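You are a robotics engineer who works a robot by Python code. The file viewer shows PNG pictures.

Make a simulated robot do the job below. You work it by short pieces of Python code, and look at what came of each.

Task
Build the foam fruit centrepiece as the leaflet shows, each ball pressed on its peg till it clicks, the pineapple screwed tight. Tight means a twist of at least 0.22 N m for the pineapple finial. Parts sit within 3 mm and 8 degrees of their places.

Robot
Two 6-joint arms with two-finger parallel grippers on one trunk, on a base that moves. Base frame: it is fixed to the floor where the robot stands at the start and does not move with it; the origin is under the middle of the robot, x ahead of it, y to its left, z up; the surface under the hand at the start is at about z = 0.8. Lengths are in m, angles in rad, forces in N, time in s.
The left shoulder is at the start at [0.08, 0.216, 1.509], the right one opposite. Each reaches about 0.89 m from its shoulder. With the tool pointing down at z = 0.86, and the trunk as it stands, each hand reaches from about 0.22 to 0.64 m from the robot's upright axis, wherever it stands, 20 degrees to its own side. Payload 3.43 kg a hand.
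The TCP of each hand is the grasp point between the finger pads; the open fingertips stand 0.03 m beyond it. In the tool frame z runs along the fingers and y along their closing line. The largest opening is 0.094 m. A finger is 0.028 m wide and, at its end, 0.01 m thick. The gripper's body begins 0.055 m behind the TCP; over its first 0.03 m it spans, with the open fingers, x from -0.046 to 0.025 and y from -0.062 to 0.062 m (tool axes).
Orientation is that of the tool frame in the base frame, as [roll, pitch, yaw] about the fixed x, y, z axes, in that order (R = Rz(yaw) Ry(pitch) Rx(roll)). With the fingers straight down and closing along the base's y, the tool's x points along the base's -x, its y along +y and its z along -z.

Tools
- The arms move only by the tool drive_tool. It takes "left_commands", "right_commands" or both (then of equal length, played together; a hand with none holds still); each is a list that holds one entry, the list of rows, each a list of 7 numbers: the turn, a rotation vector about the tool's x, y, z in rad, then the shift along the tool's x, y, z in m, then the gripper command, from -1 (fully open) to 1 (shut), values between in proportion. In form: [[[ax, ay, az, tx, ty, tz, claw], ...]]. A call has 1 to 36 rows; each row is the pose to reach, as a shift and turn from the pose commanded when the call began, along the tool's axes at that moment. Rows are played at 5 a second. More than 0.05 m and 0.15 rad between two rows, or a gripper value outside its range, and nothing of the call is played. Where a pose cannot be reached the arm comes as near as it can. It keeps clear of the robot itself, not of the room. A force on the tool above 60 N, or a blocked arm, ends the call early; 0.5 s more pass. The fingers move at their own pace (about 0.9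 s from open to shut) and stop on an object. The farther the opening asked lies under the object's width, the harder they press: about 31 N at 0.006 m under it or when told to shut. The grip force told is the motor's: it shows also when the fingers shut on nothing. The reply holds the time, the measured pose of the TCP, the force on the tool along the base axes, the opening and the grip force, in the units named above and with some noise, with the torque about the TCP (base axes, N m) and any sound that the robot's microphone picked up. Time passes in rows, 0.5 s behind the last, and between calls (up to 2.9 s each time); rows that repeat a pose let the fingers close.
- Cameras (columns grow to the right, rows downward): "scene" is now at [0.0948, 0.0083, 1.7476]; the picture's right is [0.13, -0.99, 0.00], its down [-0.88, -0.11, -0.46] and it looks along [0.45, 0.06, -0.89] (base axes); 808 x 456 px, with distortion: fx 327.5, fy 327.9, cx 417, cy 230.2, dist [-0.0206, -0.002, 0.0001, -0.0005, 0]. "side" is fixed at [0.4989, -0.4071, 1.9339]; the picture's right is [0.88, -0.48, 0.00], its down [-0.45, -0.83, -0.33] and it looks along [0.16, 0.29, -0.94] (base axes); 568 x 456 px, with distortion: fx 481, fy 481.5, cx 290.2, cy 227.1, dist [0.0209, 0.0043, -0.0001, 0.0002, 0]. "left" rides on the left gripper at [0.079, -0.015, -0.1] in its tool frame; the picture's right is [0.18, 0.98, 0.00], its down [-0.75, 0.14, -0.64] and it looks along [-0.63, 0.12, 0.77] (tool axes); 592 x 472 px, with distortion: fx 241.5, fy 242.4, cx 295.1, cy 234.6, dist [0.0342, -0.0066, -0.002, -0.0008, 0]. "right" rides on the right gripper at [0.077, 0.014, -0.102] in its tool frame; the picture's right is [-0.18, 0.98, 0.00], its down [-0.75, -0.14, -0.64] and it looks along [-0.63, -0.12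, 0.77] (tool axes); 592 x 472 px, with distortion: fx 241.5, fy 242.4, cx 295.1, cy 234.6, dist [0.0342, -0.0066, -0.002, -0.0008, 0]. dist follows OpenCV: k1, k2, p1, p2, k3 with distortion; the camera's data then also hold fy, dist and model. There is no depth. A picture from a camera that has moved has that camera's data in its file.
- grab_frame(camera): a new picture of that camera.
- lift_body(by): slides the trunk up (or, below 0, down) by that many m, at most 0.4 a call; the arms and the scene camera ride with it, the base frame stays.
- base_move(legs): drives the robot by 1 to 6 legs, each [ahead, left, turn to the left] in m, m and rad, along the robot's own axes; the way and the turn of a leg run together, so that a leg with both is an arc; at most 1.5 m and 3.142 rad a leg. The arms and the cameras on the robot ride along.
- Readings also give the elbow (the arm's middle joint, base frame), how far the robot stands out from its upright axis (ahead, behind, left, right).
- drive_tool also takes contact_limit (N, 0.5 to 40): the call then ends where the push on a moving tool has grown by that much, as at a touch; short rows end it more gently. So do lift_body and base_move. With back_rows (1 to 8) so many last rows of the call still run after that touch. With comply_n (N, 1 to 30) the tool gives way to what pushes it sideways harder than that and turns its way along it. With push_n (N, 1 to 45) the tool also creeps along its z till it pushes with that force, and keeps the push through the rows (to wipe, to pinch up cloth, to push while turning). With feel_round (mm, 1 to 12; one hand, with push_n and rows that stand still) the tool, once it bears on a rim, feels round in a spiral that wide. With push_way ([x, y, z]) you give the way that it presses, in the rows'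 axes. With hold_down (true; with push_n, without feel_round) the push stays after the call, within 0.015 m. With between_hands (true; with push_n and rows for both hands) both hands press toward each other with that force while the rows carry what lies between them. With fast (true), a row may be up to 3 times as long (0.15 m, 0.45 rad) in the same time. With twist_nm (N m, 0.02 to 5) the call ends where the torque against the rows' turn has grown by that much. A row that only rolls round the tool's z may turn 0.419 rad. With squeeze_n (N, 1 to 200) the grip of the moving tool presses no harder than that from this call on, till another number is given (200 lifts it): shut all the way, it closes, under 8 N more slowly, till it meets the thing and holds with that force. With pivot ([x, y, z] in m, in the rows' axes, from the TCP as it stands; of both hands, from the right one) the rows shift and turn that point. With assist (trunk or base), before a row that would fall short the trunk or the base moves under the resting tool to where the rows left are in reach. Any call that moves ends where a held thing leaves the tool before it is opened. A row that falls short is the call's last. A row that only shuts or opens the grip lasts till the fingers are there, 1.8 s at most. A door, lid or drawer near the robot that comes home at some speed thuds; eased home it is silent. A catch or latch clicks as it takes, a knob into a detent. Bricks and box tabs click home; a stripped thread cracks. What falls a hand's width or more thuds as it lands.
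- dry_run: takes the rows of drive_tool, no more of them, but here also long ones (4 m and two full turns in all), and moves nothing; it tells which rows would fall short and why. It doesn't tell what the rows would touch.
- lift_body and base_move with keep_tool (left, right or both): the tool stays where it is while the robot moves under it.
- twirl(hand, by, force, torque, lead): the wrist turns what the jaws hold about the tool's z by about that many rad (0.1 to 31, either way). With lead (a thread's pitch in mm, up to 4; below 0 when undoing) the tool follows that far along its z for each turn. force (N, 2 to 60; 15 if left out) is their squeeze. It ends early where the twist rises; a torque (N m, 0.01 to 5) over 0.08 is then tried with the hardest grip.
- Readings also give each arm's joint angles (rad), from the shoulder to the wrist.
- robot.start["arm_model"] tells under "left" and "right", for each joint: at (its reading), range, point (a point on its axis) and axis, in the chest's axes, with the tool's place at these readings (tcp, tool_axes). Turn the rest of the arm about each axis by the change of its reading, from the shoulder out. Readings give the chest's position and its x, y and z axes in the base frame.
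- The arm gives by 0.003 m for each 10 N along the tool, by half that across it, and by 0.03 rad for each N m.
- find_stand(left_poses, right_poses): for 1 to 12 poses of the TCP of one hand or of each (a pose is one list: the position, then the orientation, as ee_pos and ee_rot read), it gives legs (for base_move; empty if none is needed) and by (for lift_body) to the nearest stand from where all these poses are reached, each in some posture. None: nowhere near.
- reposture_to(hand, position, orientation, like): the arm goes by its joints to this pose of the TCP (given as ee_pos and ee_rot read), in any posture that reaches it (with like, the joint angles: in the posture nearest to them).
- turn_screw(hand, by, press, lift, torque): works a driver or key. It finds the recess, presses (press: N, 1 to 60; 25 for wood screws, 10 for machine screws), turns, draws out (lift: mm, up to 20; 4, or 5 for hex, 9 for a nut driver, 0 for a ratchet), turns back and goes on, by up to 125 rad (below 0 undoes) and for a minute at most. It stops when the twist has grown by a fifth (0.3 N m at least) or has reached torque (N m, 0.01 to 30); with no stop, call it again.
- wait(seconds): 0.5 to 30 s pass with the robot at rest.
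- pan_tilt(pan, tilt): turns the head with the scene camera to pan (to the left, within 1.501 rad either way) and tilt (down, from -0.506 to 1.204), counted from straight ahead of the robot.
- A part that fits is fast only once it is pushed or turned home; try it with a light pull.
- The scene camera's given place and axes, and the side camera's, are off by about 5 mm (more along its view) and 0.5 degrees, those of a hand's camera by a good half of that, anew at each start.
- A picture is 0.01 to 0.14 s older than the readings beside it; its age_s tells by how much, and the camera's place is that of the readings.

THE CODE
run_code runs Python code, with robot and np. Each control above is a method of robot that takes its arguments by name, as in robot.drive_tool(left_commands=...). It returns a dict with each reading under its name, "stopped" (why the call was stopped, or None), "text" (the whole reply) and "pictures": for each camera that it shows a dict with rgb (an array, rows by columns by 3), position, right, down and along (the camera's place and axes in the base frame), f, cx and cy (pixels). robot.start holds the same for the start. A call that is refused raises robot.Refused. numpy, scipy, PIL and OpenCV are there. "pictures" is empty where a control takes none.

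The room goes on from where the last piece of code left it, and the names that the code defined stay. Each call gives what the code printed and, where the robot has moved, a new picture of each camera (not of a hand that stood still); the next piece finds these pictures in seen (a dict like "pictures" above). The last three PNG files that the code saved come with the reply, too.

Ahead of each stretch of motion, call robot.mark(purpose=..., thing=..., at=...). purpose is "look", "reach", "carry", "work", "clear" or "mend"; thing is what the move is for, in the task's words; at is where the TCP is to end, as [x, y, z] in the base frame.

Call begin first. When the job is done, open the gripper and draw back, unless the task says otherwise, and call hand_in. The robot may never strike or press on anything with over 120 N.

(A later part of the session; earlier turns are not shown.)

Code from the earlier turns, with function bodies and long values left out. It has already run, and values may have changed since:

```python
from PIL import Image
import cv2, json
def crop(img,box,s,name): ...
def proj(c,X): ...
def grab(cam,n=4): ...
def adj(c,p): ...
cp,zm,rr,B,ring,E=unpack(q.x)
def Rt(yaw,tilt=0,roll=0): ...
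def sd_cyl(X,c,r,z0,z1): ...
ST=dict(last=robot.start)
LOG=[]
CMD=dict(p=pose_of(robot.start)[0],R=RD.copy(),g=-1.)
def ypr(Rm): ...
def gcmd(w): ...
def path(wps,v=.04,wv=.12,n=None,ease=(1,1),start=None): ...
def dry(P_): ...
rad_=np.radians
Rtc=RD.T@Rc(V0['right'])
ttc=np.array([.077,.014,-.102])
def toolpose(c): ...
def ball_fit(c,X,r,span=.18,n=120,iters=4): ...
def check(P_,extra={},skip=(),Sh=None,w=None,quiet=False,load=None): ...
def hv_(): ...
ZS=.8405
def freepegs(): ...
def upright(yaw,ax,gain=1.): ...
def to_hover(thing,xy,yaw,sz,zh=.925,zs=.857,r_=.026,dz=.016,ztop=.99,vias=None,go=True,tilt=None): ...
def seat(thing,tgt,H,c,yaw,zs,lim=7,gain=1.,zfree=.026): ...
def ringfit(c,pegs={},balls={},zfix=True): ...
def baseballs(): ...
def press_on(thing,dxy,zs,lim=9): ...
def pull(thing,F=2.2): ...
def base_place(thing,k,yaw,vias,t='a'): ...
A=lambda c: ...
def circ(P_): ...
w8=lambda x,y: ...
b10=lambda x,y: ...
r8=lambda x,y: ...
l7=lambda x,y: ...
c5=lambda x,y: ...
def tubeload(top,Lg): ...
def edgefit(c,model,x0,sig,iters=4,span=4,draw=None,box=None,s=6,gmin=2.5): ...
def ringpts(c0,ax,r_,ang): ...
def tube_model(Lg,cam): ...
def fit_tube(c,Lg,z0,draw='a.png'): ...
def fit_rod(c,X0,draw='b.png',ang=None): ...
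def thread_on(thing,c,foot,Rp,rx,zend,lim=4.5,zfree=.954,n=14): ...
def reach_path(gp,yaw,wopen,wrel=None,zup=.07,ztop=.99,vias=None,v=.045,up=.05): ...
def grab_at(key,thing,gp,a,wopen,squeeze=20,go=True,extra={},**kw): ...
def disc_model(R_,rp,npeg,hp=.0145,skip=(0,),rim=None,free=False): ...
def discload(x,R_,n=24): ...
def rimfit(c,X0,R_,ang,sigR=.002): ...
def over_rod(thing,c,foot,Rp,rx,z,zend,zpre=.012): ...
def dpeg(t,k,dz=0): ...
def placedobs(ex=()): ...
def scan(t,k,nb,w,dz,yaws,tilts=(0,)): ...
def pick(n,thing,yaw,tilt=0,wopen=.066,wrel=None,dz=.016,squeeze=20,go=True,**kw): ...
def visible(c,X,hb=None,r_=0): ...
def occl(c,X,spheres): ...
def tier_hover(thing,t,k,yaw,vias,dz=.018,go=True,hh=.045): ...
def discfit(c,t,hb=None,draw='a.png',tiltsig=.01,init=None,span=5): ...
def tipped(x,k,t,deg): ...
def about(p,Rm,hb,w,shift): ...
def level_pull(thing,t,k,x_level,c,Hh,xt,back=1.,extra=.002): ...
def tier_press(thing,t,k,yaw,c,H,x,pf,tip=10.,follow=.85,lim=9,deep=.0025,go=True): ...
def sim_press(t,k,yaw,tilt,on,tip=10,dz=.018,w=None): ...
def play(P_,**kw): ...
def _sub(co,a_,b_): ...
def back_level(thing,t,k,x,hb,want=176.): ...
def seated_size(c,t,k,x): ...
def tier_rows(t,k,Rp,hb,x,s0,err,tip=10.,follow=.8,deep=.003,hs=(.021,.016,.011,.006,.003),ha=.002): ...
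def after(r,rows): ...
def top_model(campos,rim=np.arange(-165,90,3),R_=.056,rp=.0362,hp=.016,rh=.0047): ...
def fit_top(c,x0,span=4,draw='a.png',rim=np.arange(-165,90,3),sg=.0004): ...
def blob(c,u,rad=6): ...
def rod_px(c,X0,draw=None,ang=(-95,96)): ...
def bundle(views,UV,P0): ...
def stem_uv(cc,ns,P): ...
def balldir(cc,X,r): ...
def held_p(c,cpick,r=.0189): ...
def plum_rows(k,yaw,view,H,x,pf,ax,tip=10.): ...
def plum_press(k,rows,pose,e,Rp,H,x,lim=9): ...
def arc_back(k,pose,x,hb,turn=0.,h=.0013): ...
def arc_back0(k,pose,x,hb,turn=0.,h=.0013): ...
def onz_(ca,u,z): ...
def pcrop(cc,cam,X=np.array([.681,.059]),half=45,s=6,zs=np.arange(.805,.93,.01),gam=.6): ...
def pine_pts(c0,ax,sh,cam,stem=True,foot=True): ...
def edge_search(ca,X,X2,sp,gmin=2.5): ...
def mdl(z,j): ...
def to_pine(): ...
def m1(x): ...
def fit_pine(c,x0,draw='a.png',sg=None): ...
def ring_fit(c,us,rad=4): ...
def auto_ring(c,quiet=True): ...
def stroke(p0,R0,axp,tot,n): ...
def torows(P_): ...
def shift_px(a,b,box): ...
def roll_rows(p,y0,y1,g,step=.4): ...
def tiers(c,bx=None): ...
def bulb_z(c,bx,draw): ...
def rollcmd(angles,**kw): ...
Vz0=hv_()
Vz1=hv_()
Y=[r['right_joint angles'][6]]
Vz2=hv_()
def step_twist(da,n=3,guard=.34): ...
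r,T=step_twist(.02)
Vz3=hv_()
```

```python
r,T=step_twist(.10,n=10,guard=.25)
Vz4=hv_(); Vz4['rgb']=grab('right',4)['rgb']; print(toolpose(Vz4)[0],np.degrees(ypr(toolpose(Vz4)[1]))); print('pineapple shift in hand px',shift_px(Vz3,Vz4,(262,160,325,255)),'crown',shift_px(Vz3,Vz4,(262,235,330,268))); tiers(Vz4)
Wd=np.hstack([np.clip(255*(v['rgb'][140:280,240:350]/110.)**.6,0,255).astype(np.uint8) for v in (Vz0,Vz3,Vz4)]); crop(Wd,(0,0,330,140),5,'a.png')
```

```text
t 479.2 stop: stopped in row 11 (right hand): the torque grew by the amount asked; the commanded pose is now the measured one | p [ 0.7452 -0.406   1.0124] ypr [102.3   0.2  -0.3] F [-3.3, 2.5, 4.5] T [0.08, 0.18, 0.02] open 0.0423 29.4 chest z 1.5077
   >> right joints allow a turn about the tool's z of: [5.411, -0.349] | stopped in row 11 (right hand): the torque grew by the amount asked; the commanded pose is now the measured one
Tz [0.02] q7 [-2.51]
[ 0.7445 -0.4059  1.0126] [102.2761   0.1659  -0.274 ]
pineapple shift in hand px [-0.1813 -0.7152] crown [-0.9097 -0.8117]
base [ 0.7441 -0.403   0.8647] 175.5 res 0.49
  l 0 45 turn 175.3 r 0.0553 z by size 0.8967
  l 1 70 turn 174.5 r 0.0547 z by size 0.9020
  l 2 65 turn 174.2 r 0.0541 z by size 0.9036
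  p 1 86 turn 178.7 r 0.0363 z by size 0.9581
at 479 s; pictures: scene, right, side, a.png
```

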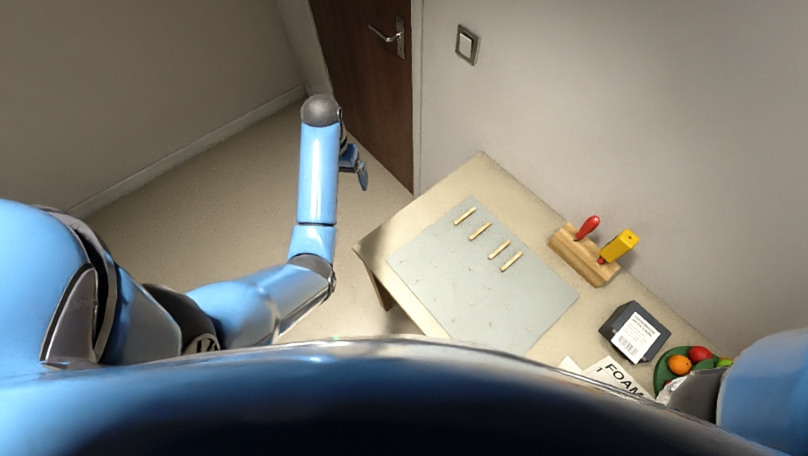

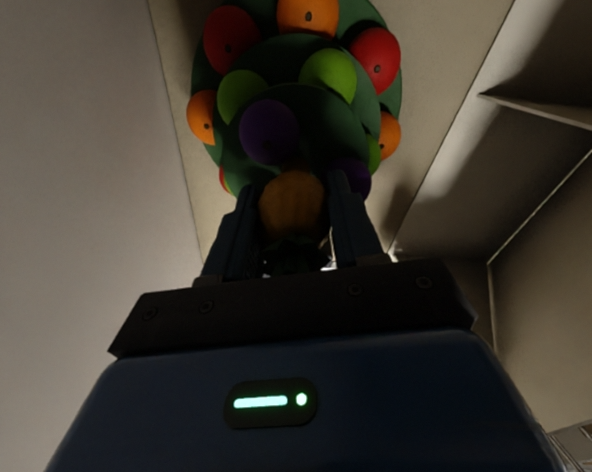

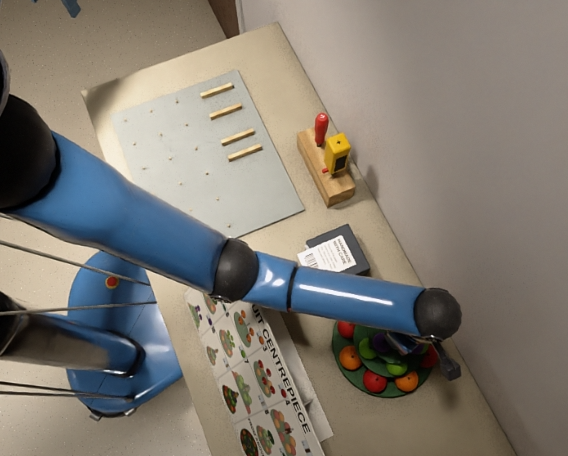

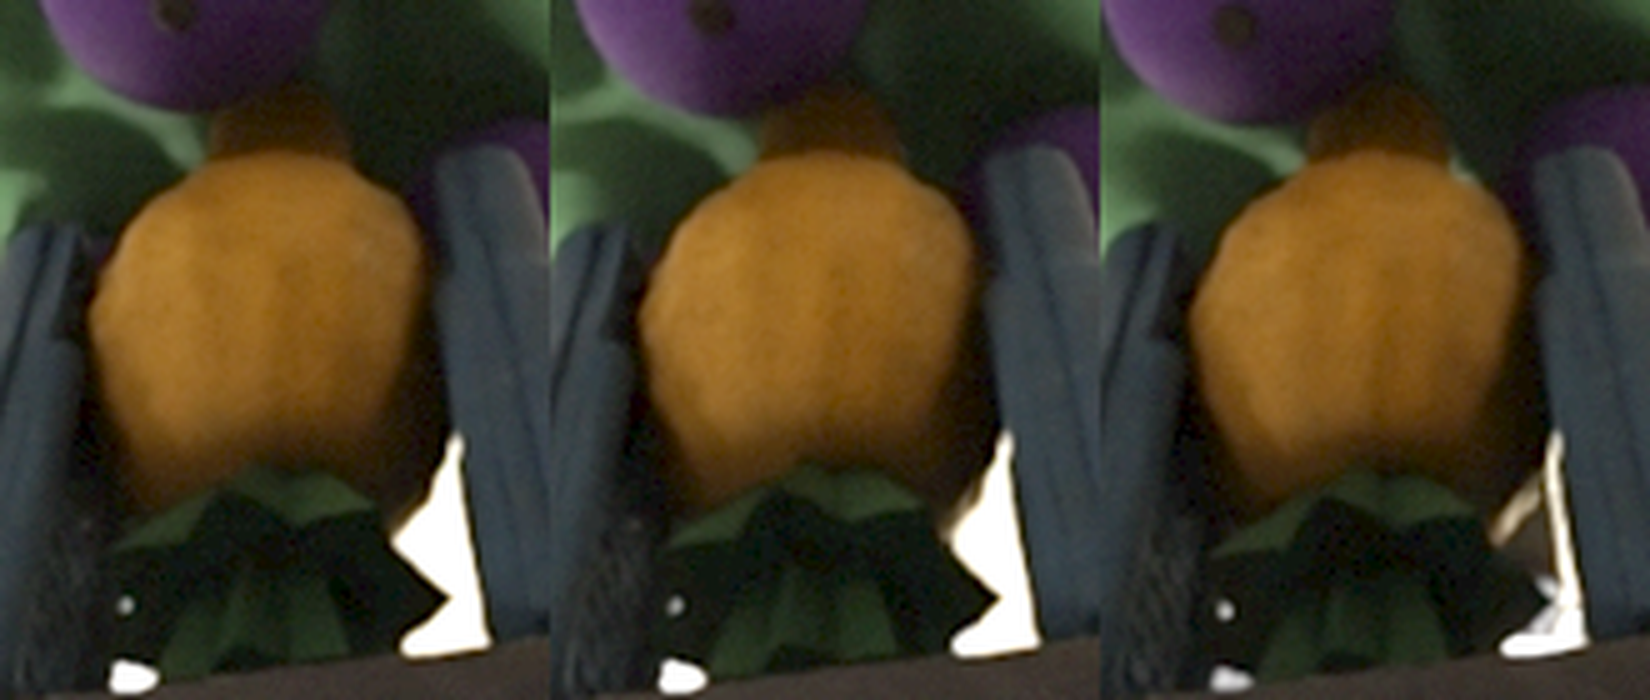

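```python
r=rollcmd([0,0,0,.006,.012,.018,.024,.028,.028],push_n=12,twist_nm=.5,hold_down=True)
T=[r['right_torque'][2]]; Y=[r['right_joint angles'][6]]
if not r['stopped']:
    for _ in range(2):
        w_=robot.wait(seconds=.5); ST['last']=w_; T.append(w_['right_torque'][2]); Y.append(w_['right_joint angles'][6]); print(w_['right_force'],w_['text'][w_['text'].find('head pan'):])
print(T,Y)
Vz5=hv_(); Vz5['rgb']=grab('right',4)['rgb']; print(toolpose(Vz5)[0],np.degrees(ypr(toolpose(Vz5)[1]))); print('pineapple shift in hand px',shift_px(Vz4,Vz5,(262,160,325,255))); tiers(Vz5)
```

```text
t 482.4 stop: None | p [ 0.7452 -0.406   1.0123] ypr [101.3  -0.2  -0.3] F [-3.0, 1.2, 11.3] T [0.04, 0.0, 0.27] open 0.0423 29.4 chest z 1.5074
   >> right joints allow a turn about the tool's z of: [5.411, -0.524]
[-3.1, 1.6, 11.7] head pan, tilt: [0.129, 1.098]
[-3.5, 1.9, 11.4] head pan, tilt: [0.129, 1.098]
[0.27, 0.21, 0.18] [-2.492, -2.491, -2.489]
[ 0.7447 -0.4065  1.0119] [101.1781  -0.0489  -0.2604]
pineapple shift in hand px [-0.166   0.1636]
base [ 0.7442 -0.4039  0.8646] 175.5 res 0.45
  l 1 70 turn 174.6 r 0.0543 z by size 0.9023
  l 2 64 turn 174.2 r 0.0541 z by size 0.9034
  p 1 87 turn 178.6 r 0.0363 z by size 0.9575
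at 483 s; pictures: scene, side
```

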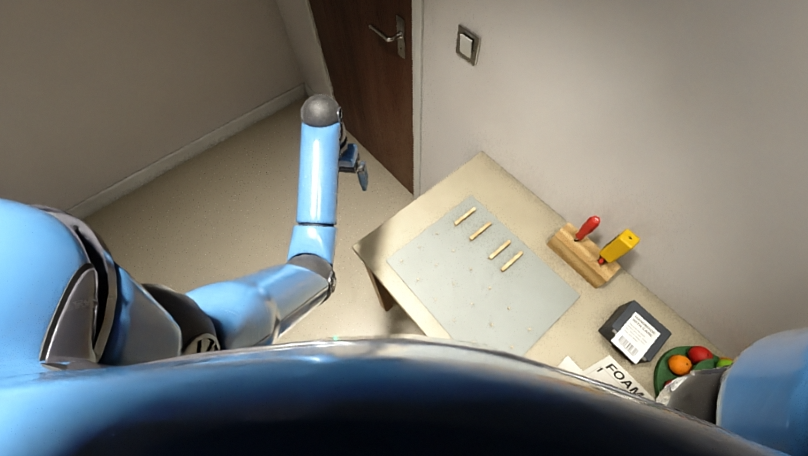

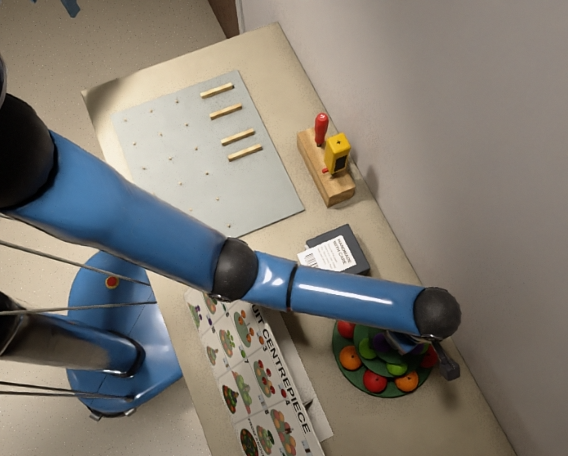

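```python
r=rollcmd(np.arange(1,8)*.01,push_n=12,twist_nm=.33,hold_down=True)
T=[r['right_torque'][2]]; Y=[r['right_joint angles'][6]]; print(r['text'][r['text'].find('head pan'):])
if not r['stopped']:
    w_=robot.wait(seconds=.5); ST['last']=w_; T.append(w_['right_torque'][2]); Y.append(w_['right_joint angles'][6]); print(w_['right_force'],w_['text'][w_['text'].find('head pan'):])
print(T,Y)
Vz6=hv_(); Vz6['rgb']=grab('right',4)['rgb']; print(toolpose(Vz6)[0],np.degrees(ypr(toolpose(Vz6)[1]))); print('pineapple shift in hand px',shift_px(Vz5,Vz6,(262,160,325,255))); tiers(Vz6)
Wd=np.hstack([np.clip(255*(v['rgb'][140:280,240:350]/110.)**.6,0,255).astype(np.uint8) for v in (Vz0,Vz5,Vz6)]); crop(Wd,(0,0,330,140),5,'a.png')
```

```text
t 485.9 stop: None | p [ 0.7452 -0.4061  1.0121] ypr [98.  -0.3 -0.3] F [-1.1, 1.1, 13.4] T [0.05, 0.15, 0.47] open 0.0423 29.3 chest z 1.5075
   >> right joints allow a turn about the tool's z of: [5.411, -0.524]
head pan, tilt: [0.129, 1.098]
[-2.7, 1.6, 13.9] head pan, tilt: [0.129, 1.098]
[0.47, 0.42] [-2.433, -2.429]
[ 0.7451 -0.4069  1.0116] [97.8    -0.4216 -0.3155]
pineapple shift in hand px [-0.1257  0.3621]
base [ 0.745  -0.4043  0.8643] 175.5 res 0.53
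  l 0 50 turn 175.3 r 0.0551 z by size 0.8949
  l 1 70 turn 174.5 r 0.0545 z by size 0.9021
  l 2 64 turn 174.0 r 0.0542 z by size 0.9038
  p 1 88 turn 178.4 r 0.0363 z by size 0.9578
at 486 s; pictures: scene, right, side, a.png
```

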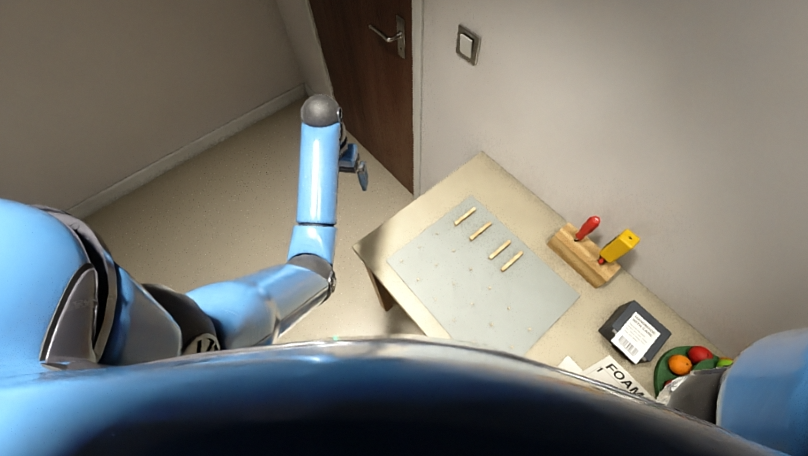

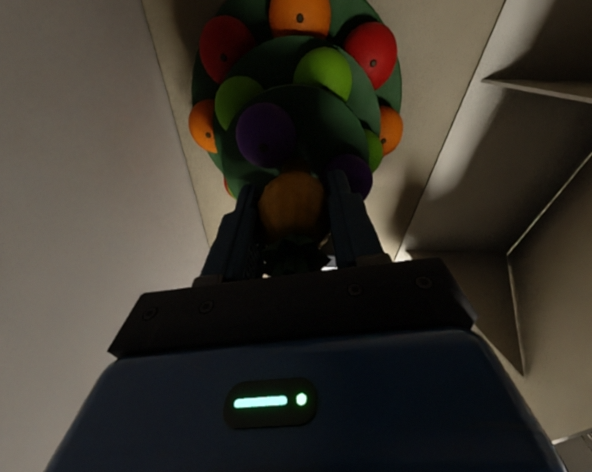

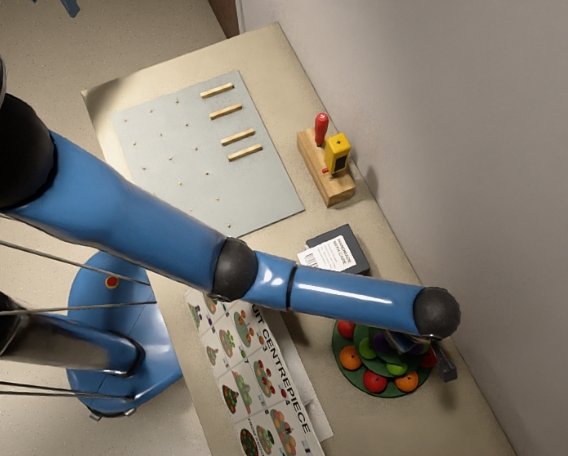

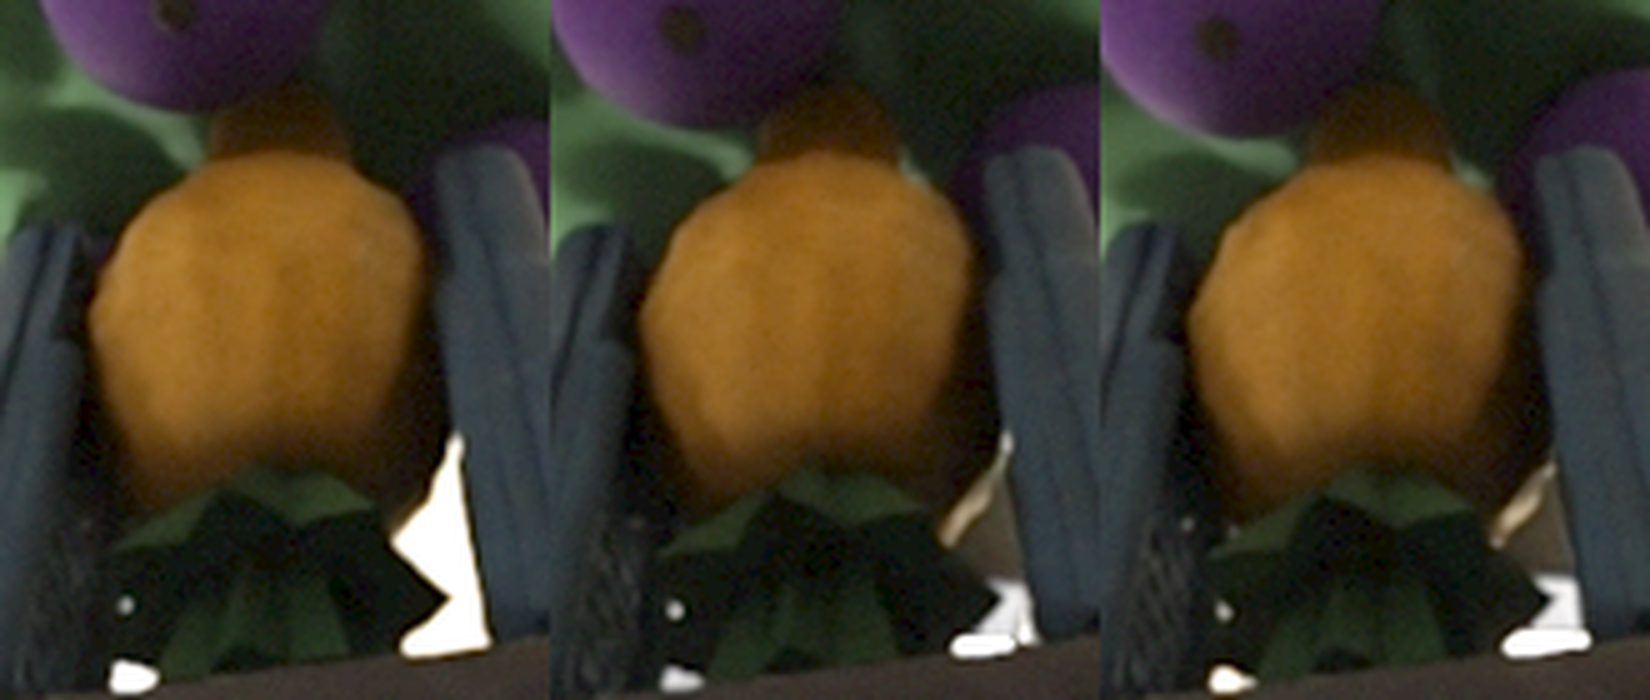

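```python
pp,RR=toolpose(Vz6); yw=ypr(RR)[0]
CMD['p']=pp-[0,0,.004]; CMD['R']=Rt(yw-.014); CMD['g']=1.
CEN2=np.array([.7440,-.4048])
pine_ob=lambda X:np.minimum(np.minimum(sd_cyl(X,CEN2,.0225,.97,1.025),sd_cyl(X,CEN2,.017,.97,1.052)),sd_cyl(X,CEN2,.012,.93,.97))
p0=pp.copy(); R0=Rt(yw); g1=gcmd(.066)
def retreat(ye,pe):
    w=[(p0+[0,0,.03],(yw,0,0),g1),(p0+[-.008,.05,.056],(yw,0,0),gcmd(.075)),(np.array([.705,-.26,1.045]),(yw*.6+ye*.4,0,0),-1.),(pe,(ye,0,0),-1.)]
    return [(p0,R0,1.),(p0+[0,0,.001],R0,g1)]+path(w,v=.04,start=(p0+[0,0,.001],R0,g1))
pe=np.array([.675,-.15,1.025])
for ye in (-10,-25):
    Pr=retreat(rad_(ye),pe); check(Pr[1:],{**placedobs(),'pine':pine_ob})
    Rm=Rt(rad_(ye)); cc=dict(Vz6); cc['position']=pe+Rm@ttc; cc['right'],cc['down'],cc['along']=(Rm@Rtc).T; print(proj(cc,np.array([np.r_[CEN2,z] for z in (.82,.88,.94,1.0,1.05)])).round())
dry(Pr)
```

```text
22 rows; clear {'rod': (0.041, 0), 'TOP': (0.044, 0), 'on_p': (0.008, 0), 'pine': (0.01, 1)} reach 0.602 q1 1.37 q4 1.98 q6 -1.98 q7 -2.43..-0.10
[[159. 222.]
 [141. 248.]
 [115. 283.]
 [ 80. 331.]
 [ 38. 389.]]
24 rows; clear {'rod': (0.041, 0), 'TOP': (0.044, 0), 'on_p': (0.008, 0), 'pine': (0.01, 1)} reach 0.602 q1 1.37 q4 1.98 q6 -1.98 q7 -2.43..0.16
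[[198. 246.]
 [186. 273.]
 [170. 307.]
 [148. 354.]
 [123. 407.]]
dry: every row is in reach
at 486 s; pictures: scene, side
```

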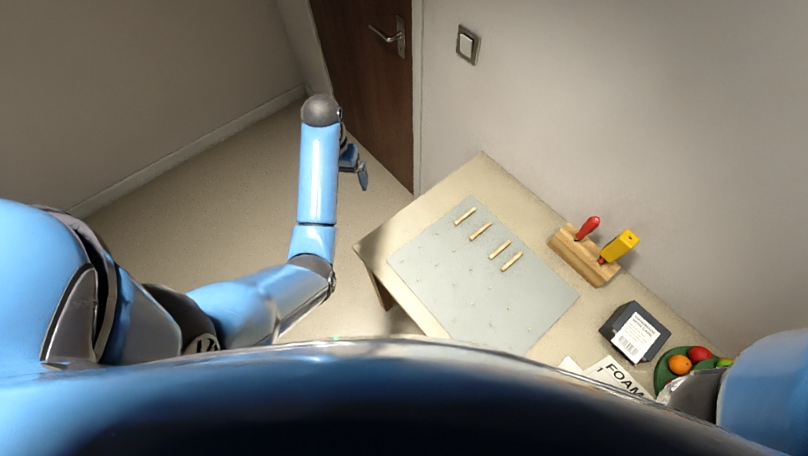

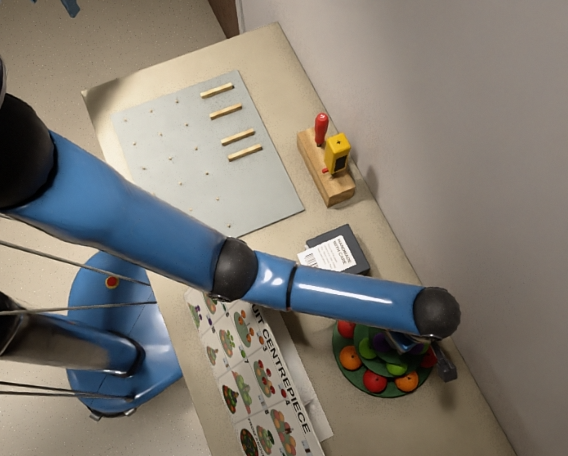

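```python
ye=rad_(-5)
robot.mark(purpose='clear',thing='pineapple finial',at=pe.tolist())
r=rollcmd([-.006,-.011,-.011],push_n=1)
assert r['right_force'][2]<6
v_=hv_(); pp,RR=toolpose(v_); yw=ypr(RR)[0]; p0=pp.copy(); R0=Rt(yw); CMD['p']=pp-[0,0,.0006]; CMD['R']=R0
Pr=retreat(ye,pe)[1:]; m,qs,_=check(Pr,{**placedobs(),'pine':pine_ob}); assert min(v[0] for v in m.values())>.005 and qs[:,5].min()>-2.0
r=play(Pr); print(r['text'][r['text'].find('head pan'):])
Vf=hv_(); Vf['rgb']=grab('right',5)['rgb']
crop((255*(Vf['rgb']/255.)**.7).astype(np.uint8),(0,130,260,430),4,'a.png')
sd=grab('side',5); crop(sd['rgb'],(320,275,455,410),8,'b.png')
```

```text
t 487.3 stop: None | p [ 0.7455 -0.4062  1.0123] ypr [97.6 -0.1 -0.4] F [-3.1, 1.7, 1.9] T [-0.02, -0.3, 0.2] open 0.0423 29.0 chest z 1.5066
   >> right joints allow a turn about the tool's z of: [5.411, -0.524]
21 rows; clear {'rod': (0.042, 0), 'TOP': (0.044, 0), 'on_p': (0.008, 0), 'pine': (0.01, 0)} reach 0.599 q1 1.37 q4 1.98 q6 -1.98 q7 -2.43..-0.18
t 491.9 stop: None | p [ 0.6769 -0.1504  1.0259] ypr [-5.2  0.2 -0.1] F [0.3, -1.1, 1.0] T [0.02, -0.02, 0.0] open 0.0924 0.1 chest z 1.5066
   >> right joints allow a turn about the tool's z of: [3.142, -2.793]
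head pan, tilt: [0.129, 1.098]
at 492 s; pictures: scene, right, side, a.png, b.png
```

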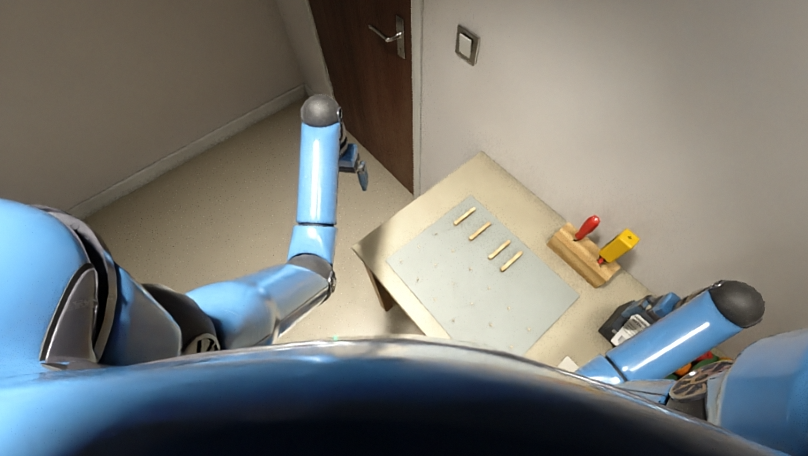

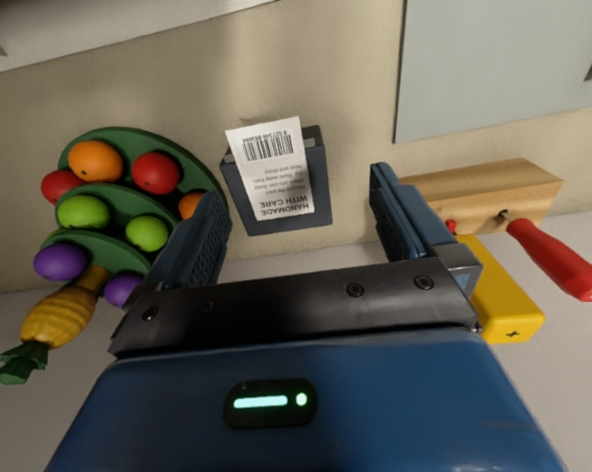

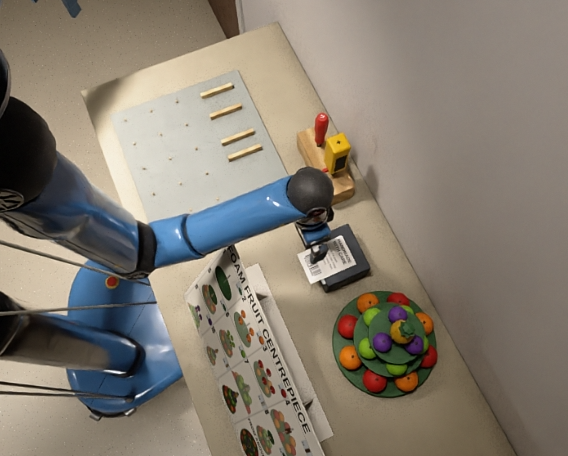

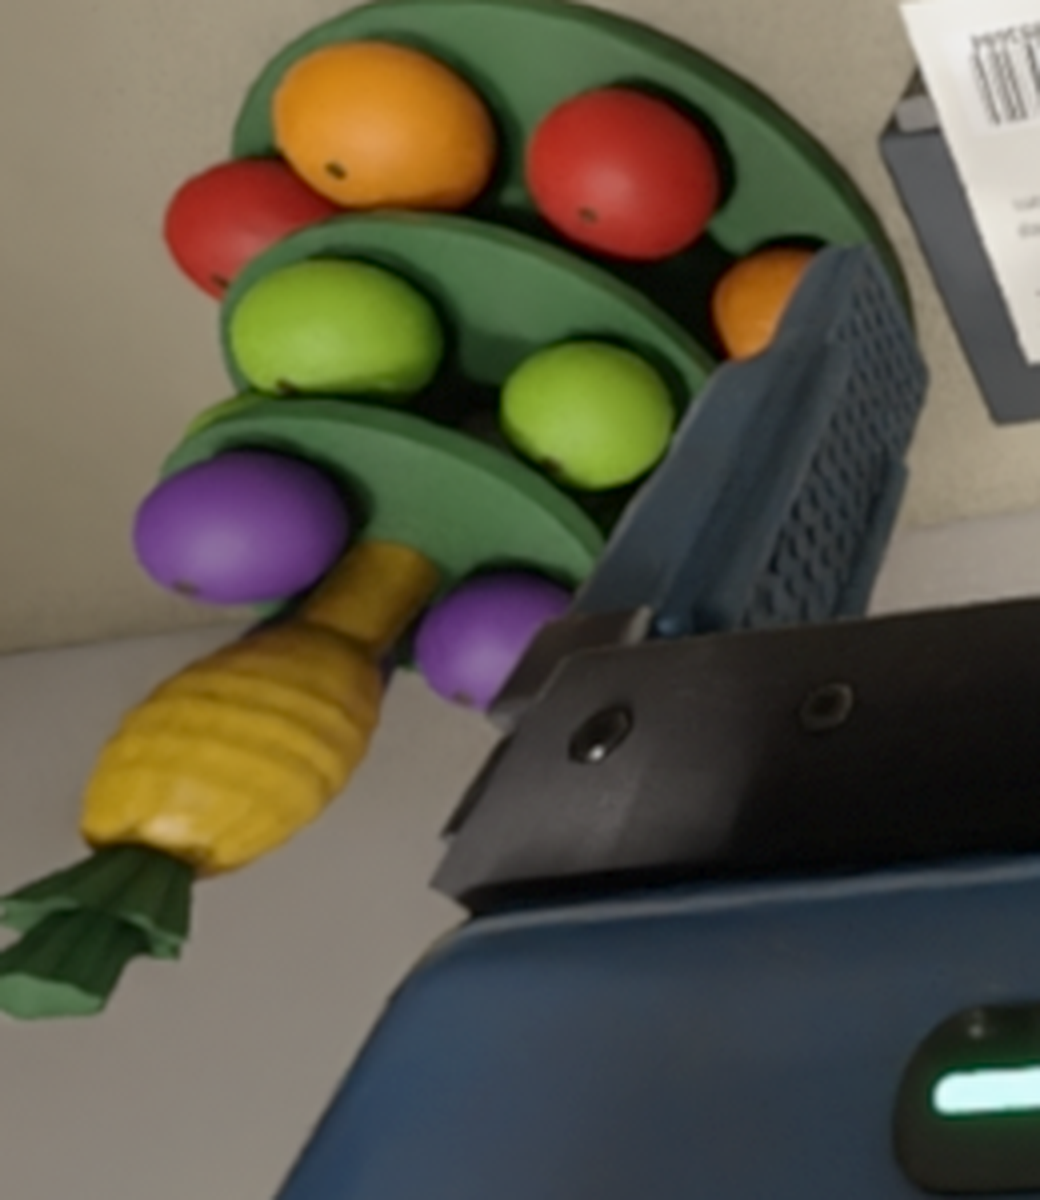

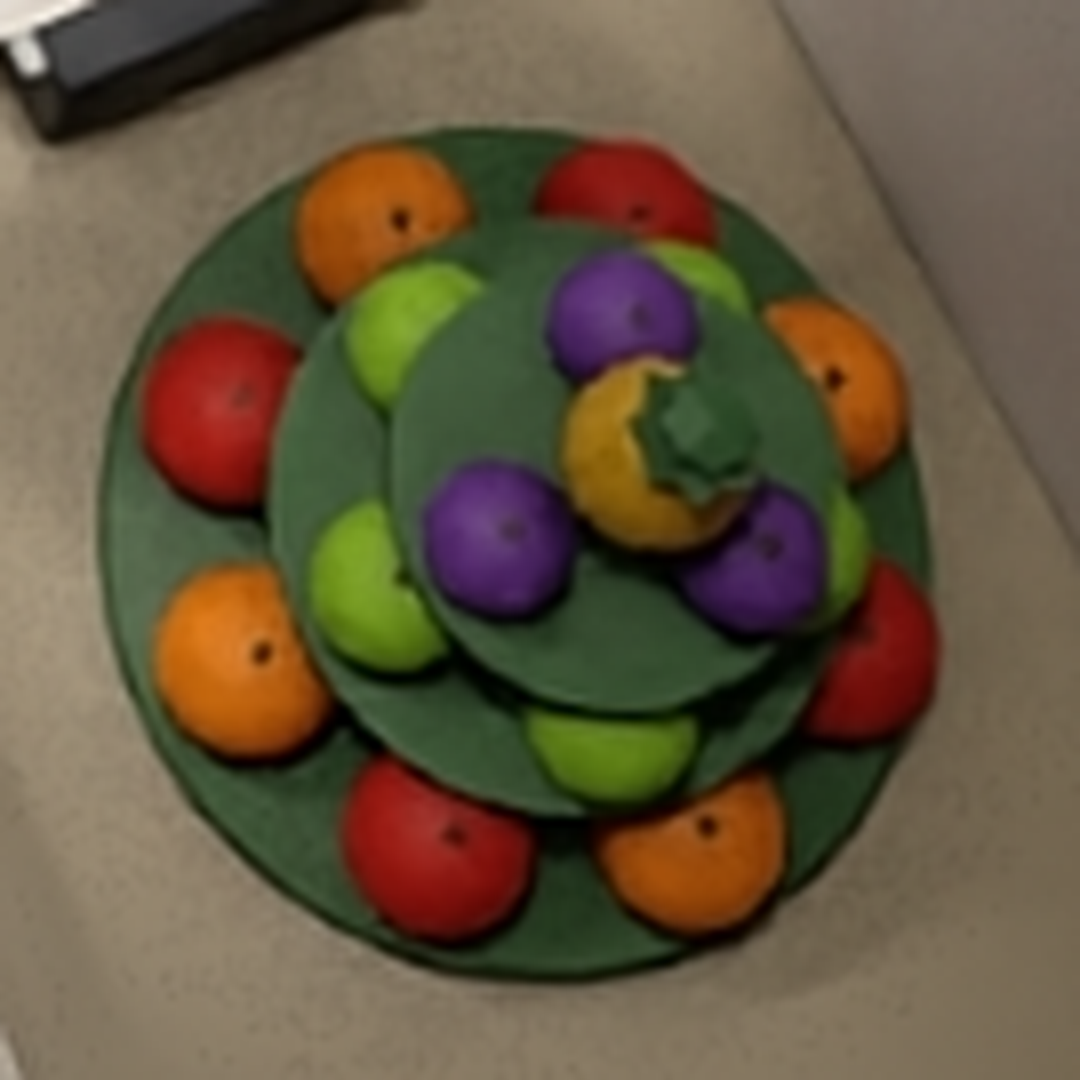

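```python
import re
print([(l['clock'],re.findall(r'heard: [^\n]*',l['text'])) for l in LOG if 'heard' in l['text']])
ca=A(Vf); C0=np.array([.7456,-.4048]); pts=[]
for nm,X,r_ in [('orange',np.r_[C0+.0882*np.array([np.cos(rad_(175.5)),np.sin(rad_(175.5))]),ZS],.0257),('apple',np.r_[C0+.0882*np.array([np.cos(rad_(130.5)),np.sin(rad_(130.5))]),ZS],.0257),
    ('lime0',np.r_[C0+.0541*np.array([np.cos(rad_(174.5)),np.sin(rad_(174.5))]),.9018],.0218),('lime4',np.r_[C0+.0541*np.array([np.cos(rad_(102.5)),np.sin(rad_(102.5))]),.9018],.0218),
    ('plum0',np.r_[C0+.0366*np.array([np.cos(rad_(177.5)),np.sin(rad_(177.5))]),.9563],.0188)]:
    d,al,_,inl=ball_fit(ca,X,r_); v=X-ca['position']; print(nm,inl.sum(),'miss mm',((ca['position']+d*(v@d)-X)*1000).round(1))
ez=np.array([0,0,1.]); an=np.radians(np.arange(0,360,6))
Xs=np.vstack([ringpts(np.r_[C0,.9383],ez,.0565,an)[0],ringpts(np.r_[C0,.881],ez,.0783,an)[0],ringpts(np.r_[C0,.9383],ez,.0104,an[::3])[0],ringpts(np.r_[C0,.9383+.1135],ez,.011,an[::3])[0]])
im=cv2.resize((255*(Vf['rgb']/255.)**.7).astype(np.uint8),None,fx=5,fy=5,interpolation=cv2.INTER_CUBIC)
for u in proj(ca,Xs): cv2.circle(im,tuple(np.round((u+.5)*5-.5).astype(int)),1,(0,255,255),-1)
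Image.fromarray(im[160*5:400*5,0:220*5]).save('a.png')
# line-up from the side camera
cs_=adj(sd,cp['side']); f=lambda u:(320+u[0]/8-.44,275+u[1]/8-.44)
ob=[onz_(cs_,f(u),.8661) for u in ((401,218),(834,378),(708,824),(262,652))]; cen=np.mean(ob,0); ang=lambda X:np.degrees(np.arctan2(X[1]-cen[1],X[0]-cen[0]))%360
print('centre',cen,'oranges',[round(ang(X)%90,1) for X in ob],'lime',round(ang(onz_(cs_,f((403,578)),.9233)),1),'plums',[round(ang(onz_(cs_,f(u),.975))%120+120,1) for u in ((513,528),(643,317),(769,545))])
```

```text
[(19.4, ['heard: snap']), (35.1, ['heard: snap']), (53.6, ['heard: snap']), (74.6, ['heard: snap']), (92.8, ['heard: snap']), (112.4, ['heard: snap']), (130.7, ['heard: snap']), (131.7, ['heard: pop']), (135.5, ['heard: snap']), (151.4, ['heard: snap']), (208.1, ['heard: snap']), (223.5, ['heard: snap']), (239.3, ['heard: snap']), (256.3, ['heard: snap']), (275.2, ['heard: snap']), (322.4, ['heard: snap']), (339.8, ['heard: snap']), (340.9, ['heard: pop']), (344.8, ['heard: snap']), (362.5, ['heard: snap'])]
orange 120 miss mm [-1.   0.4 -0.6]
apple 120 miss mm [-0.5  0.5 -0.6]
lime0 111 miss mm [-0.9 -0.2 -0.1]
lime4 120 miss mm [-0.7 -0.1 -0.3]
plum0 120 miss mm [0.6 0.  0.3]
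centre [ 0.7455 -0.4034  0.8661] oranges [np.float64(85.4), np.float64(85.6), np.float64(85.3), np.float64(85.7)] lime 175.3 plums [np.float64(177.5), np.float64(174.6), np.float64(178.5)]
at 492 s; pictures: a.png
```

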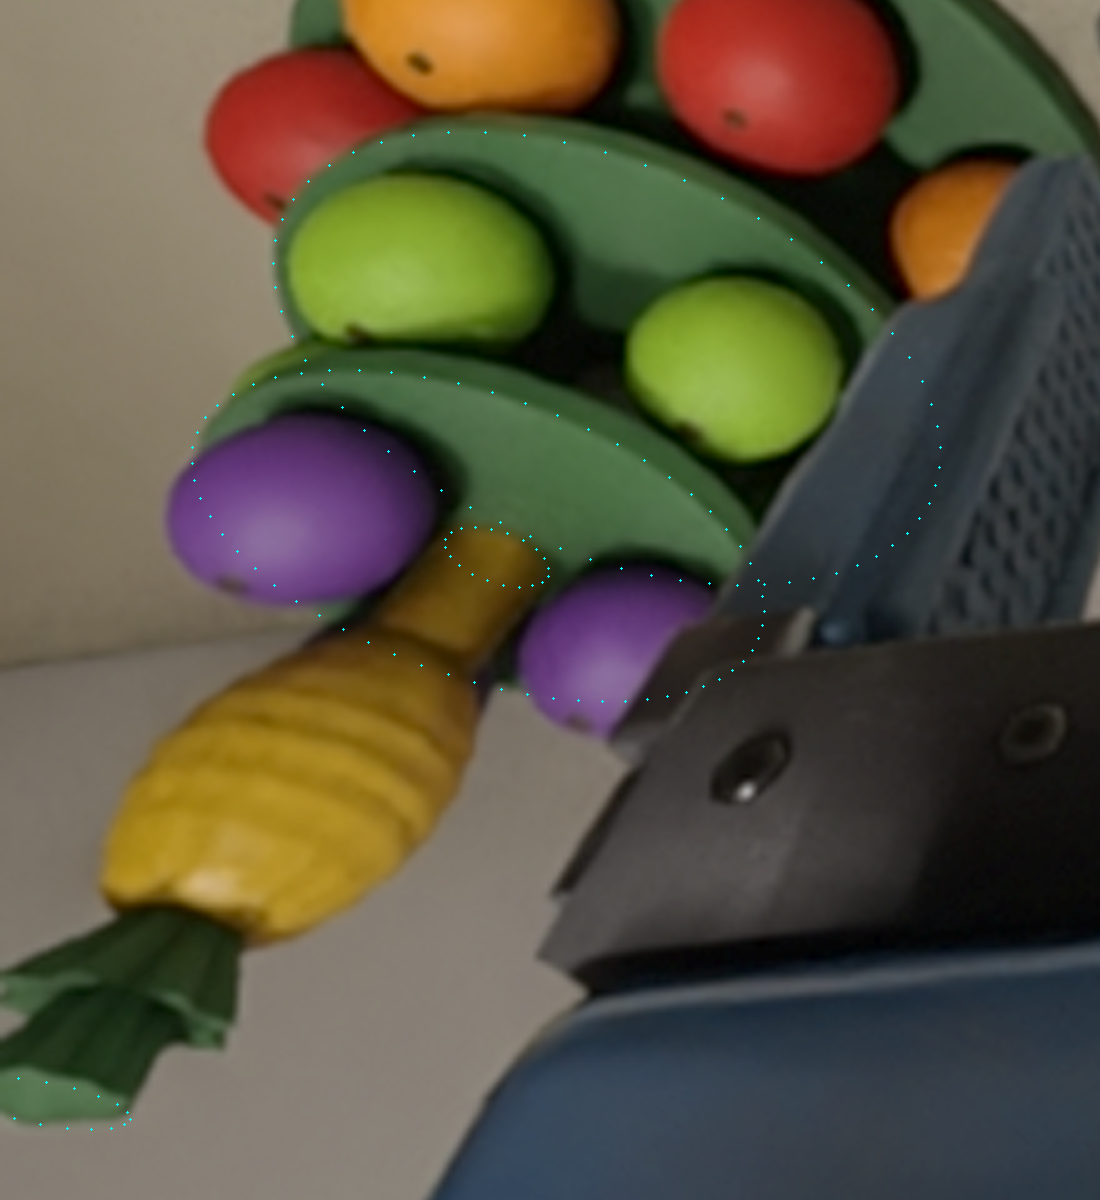

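Request:
hand_in()

```text
Handed in.
```

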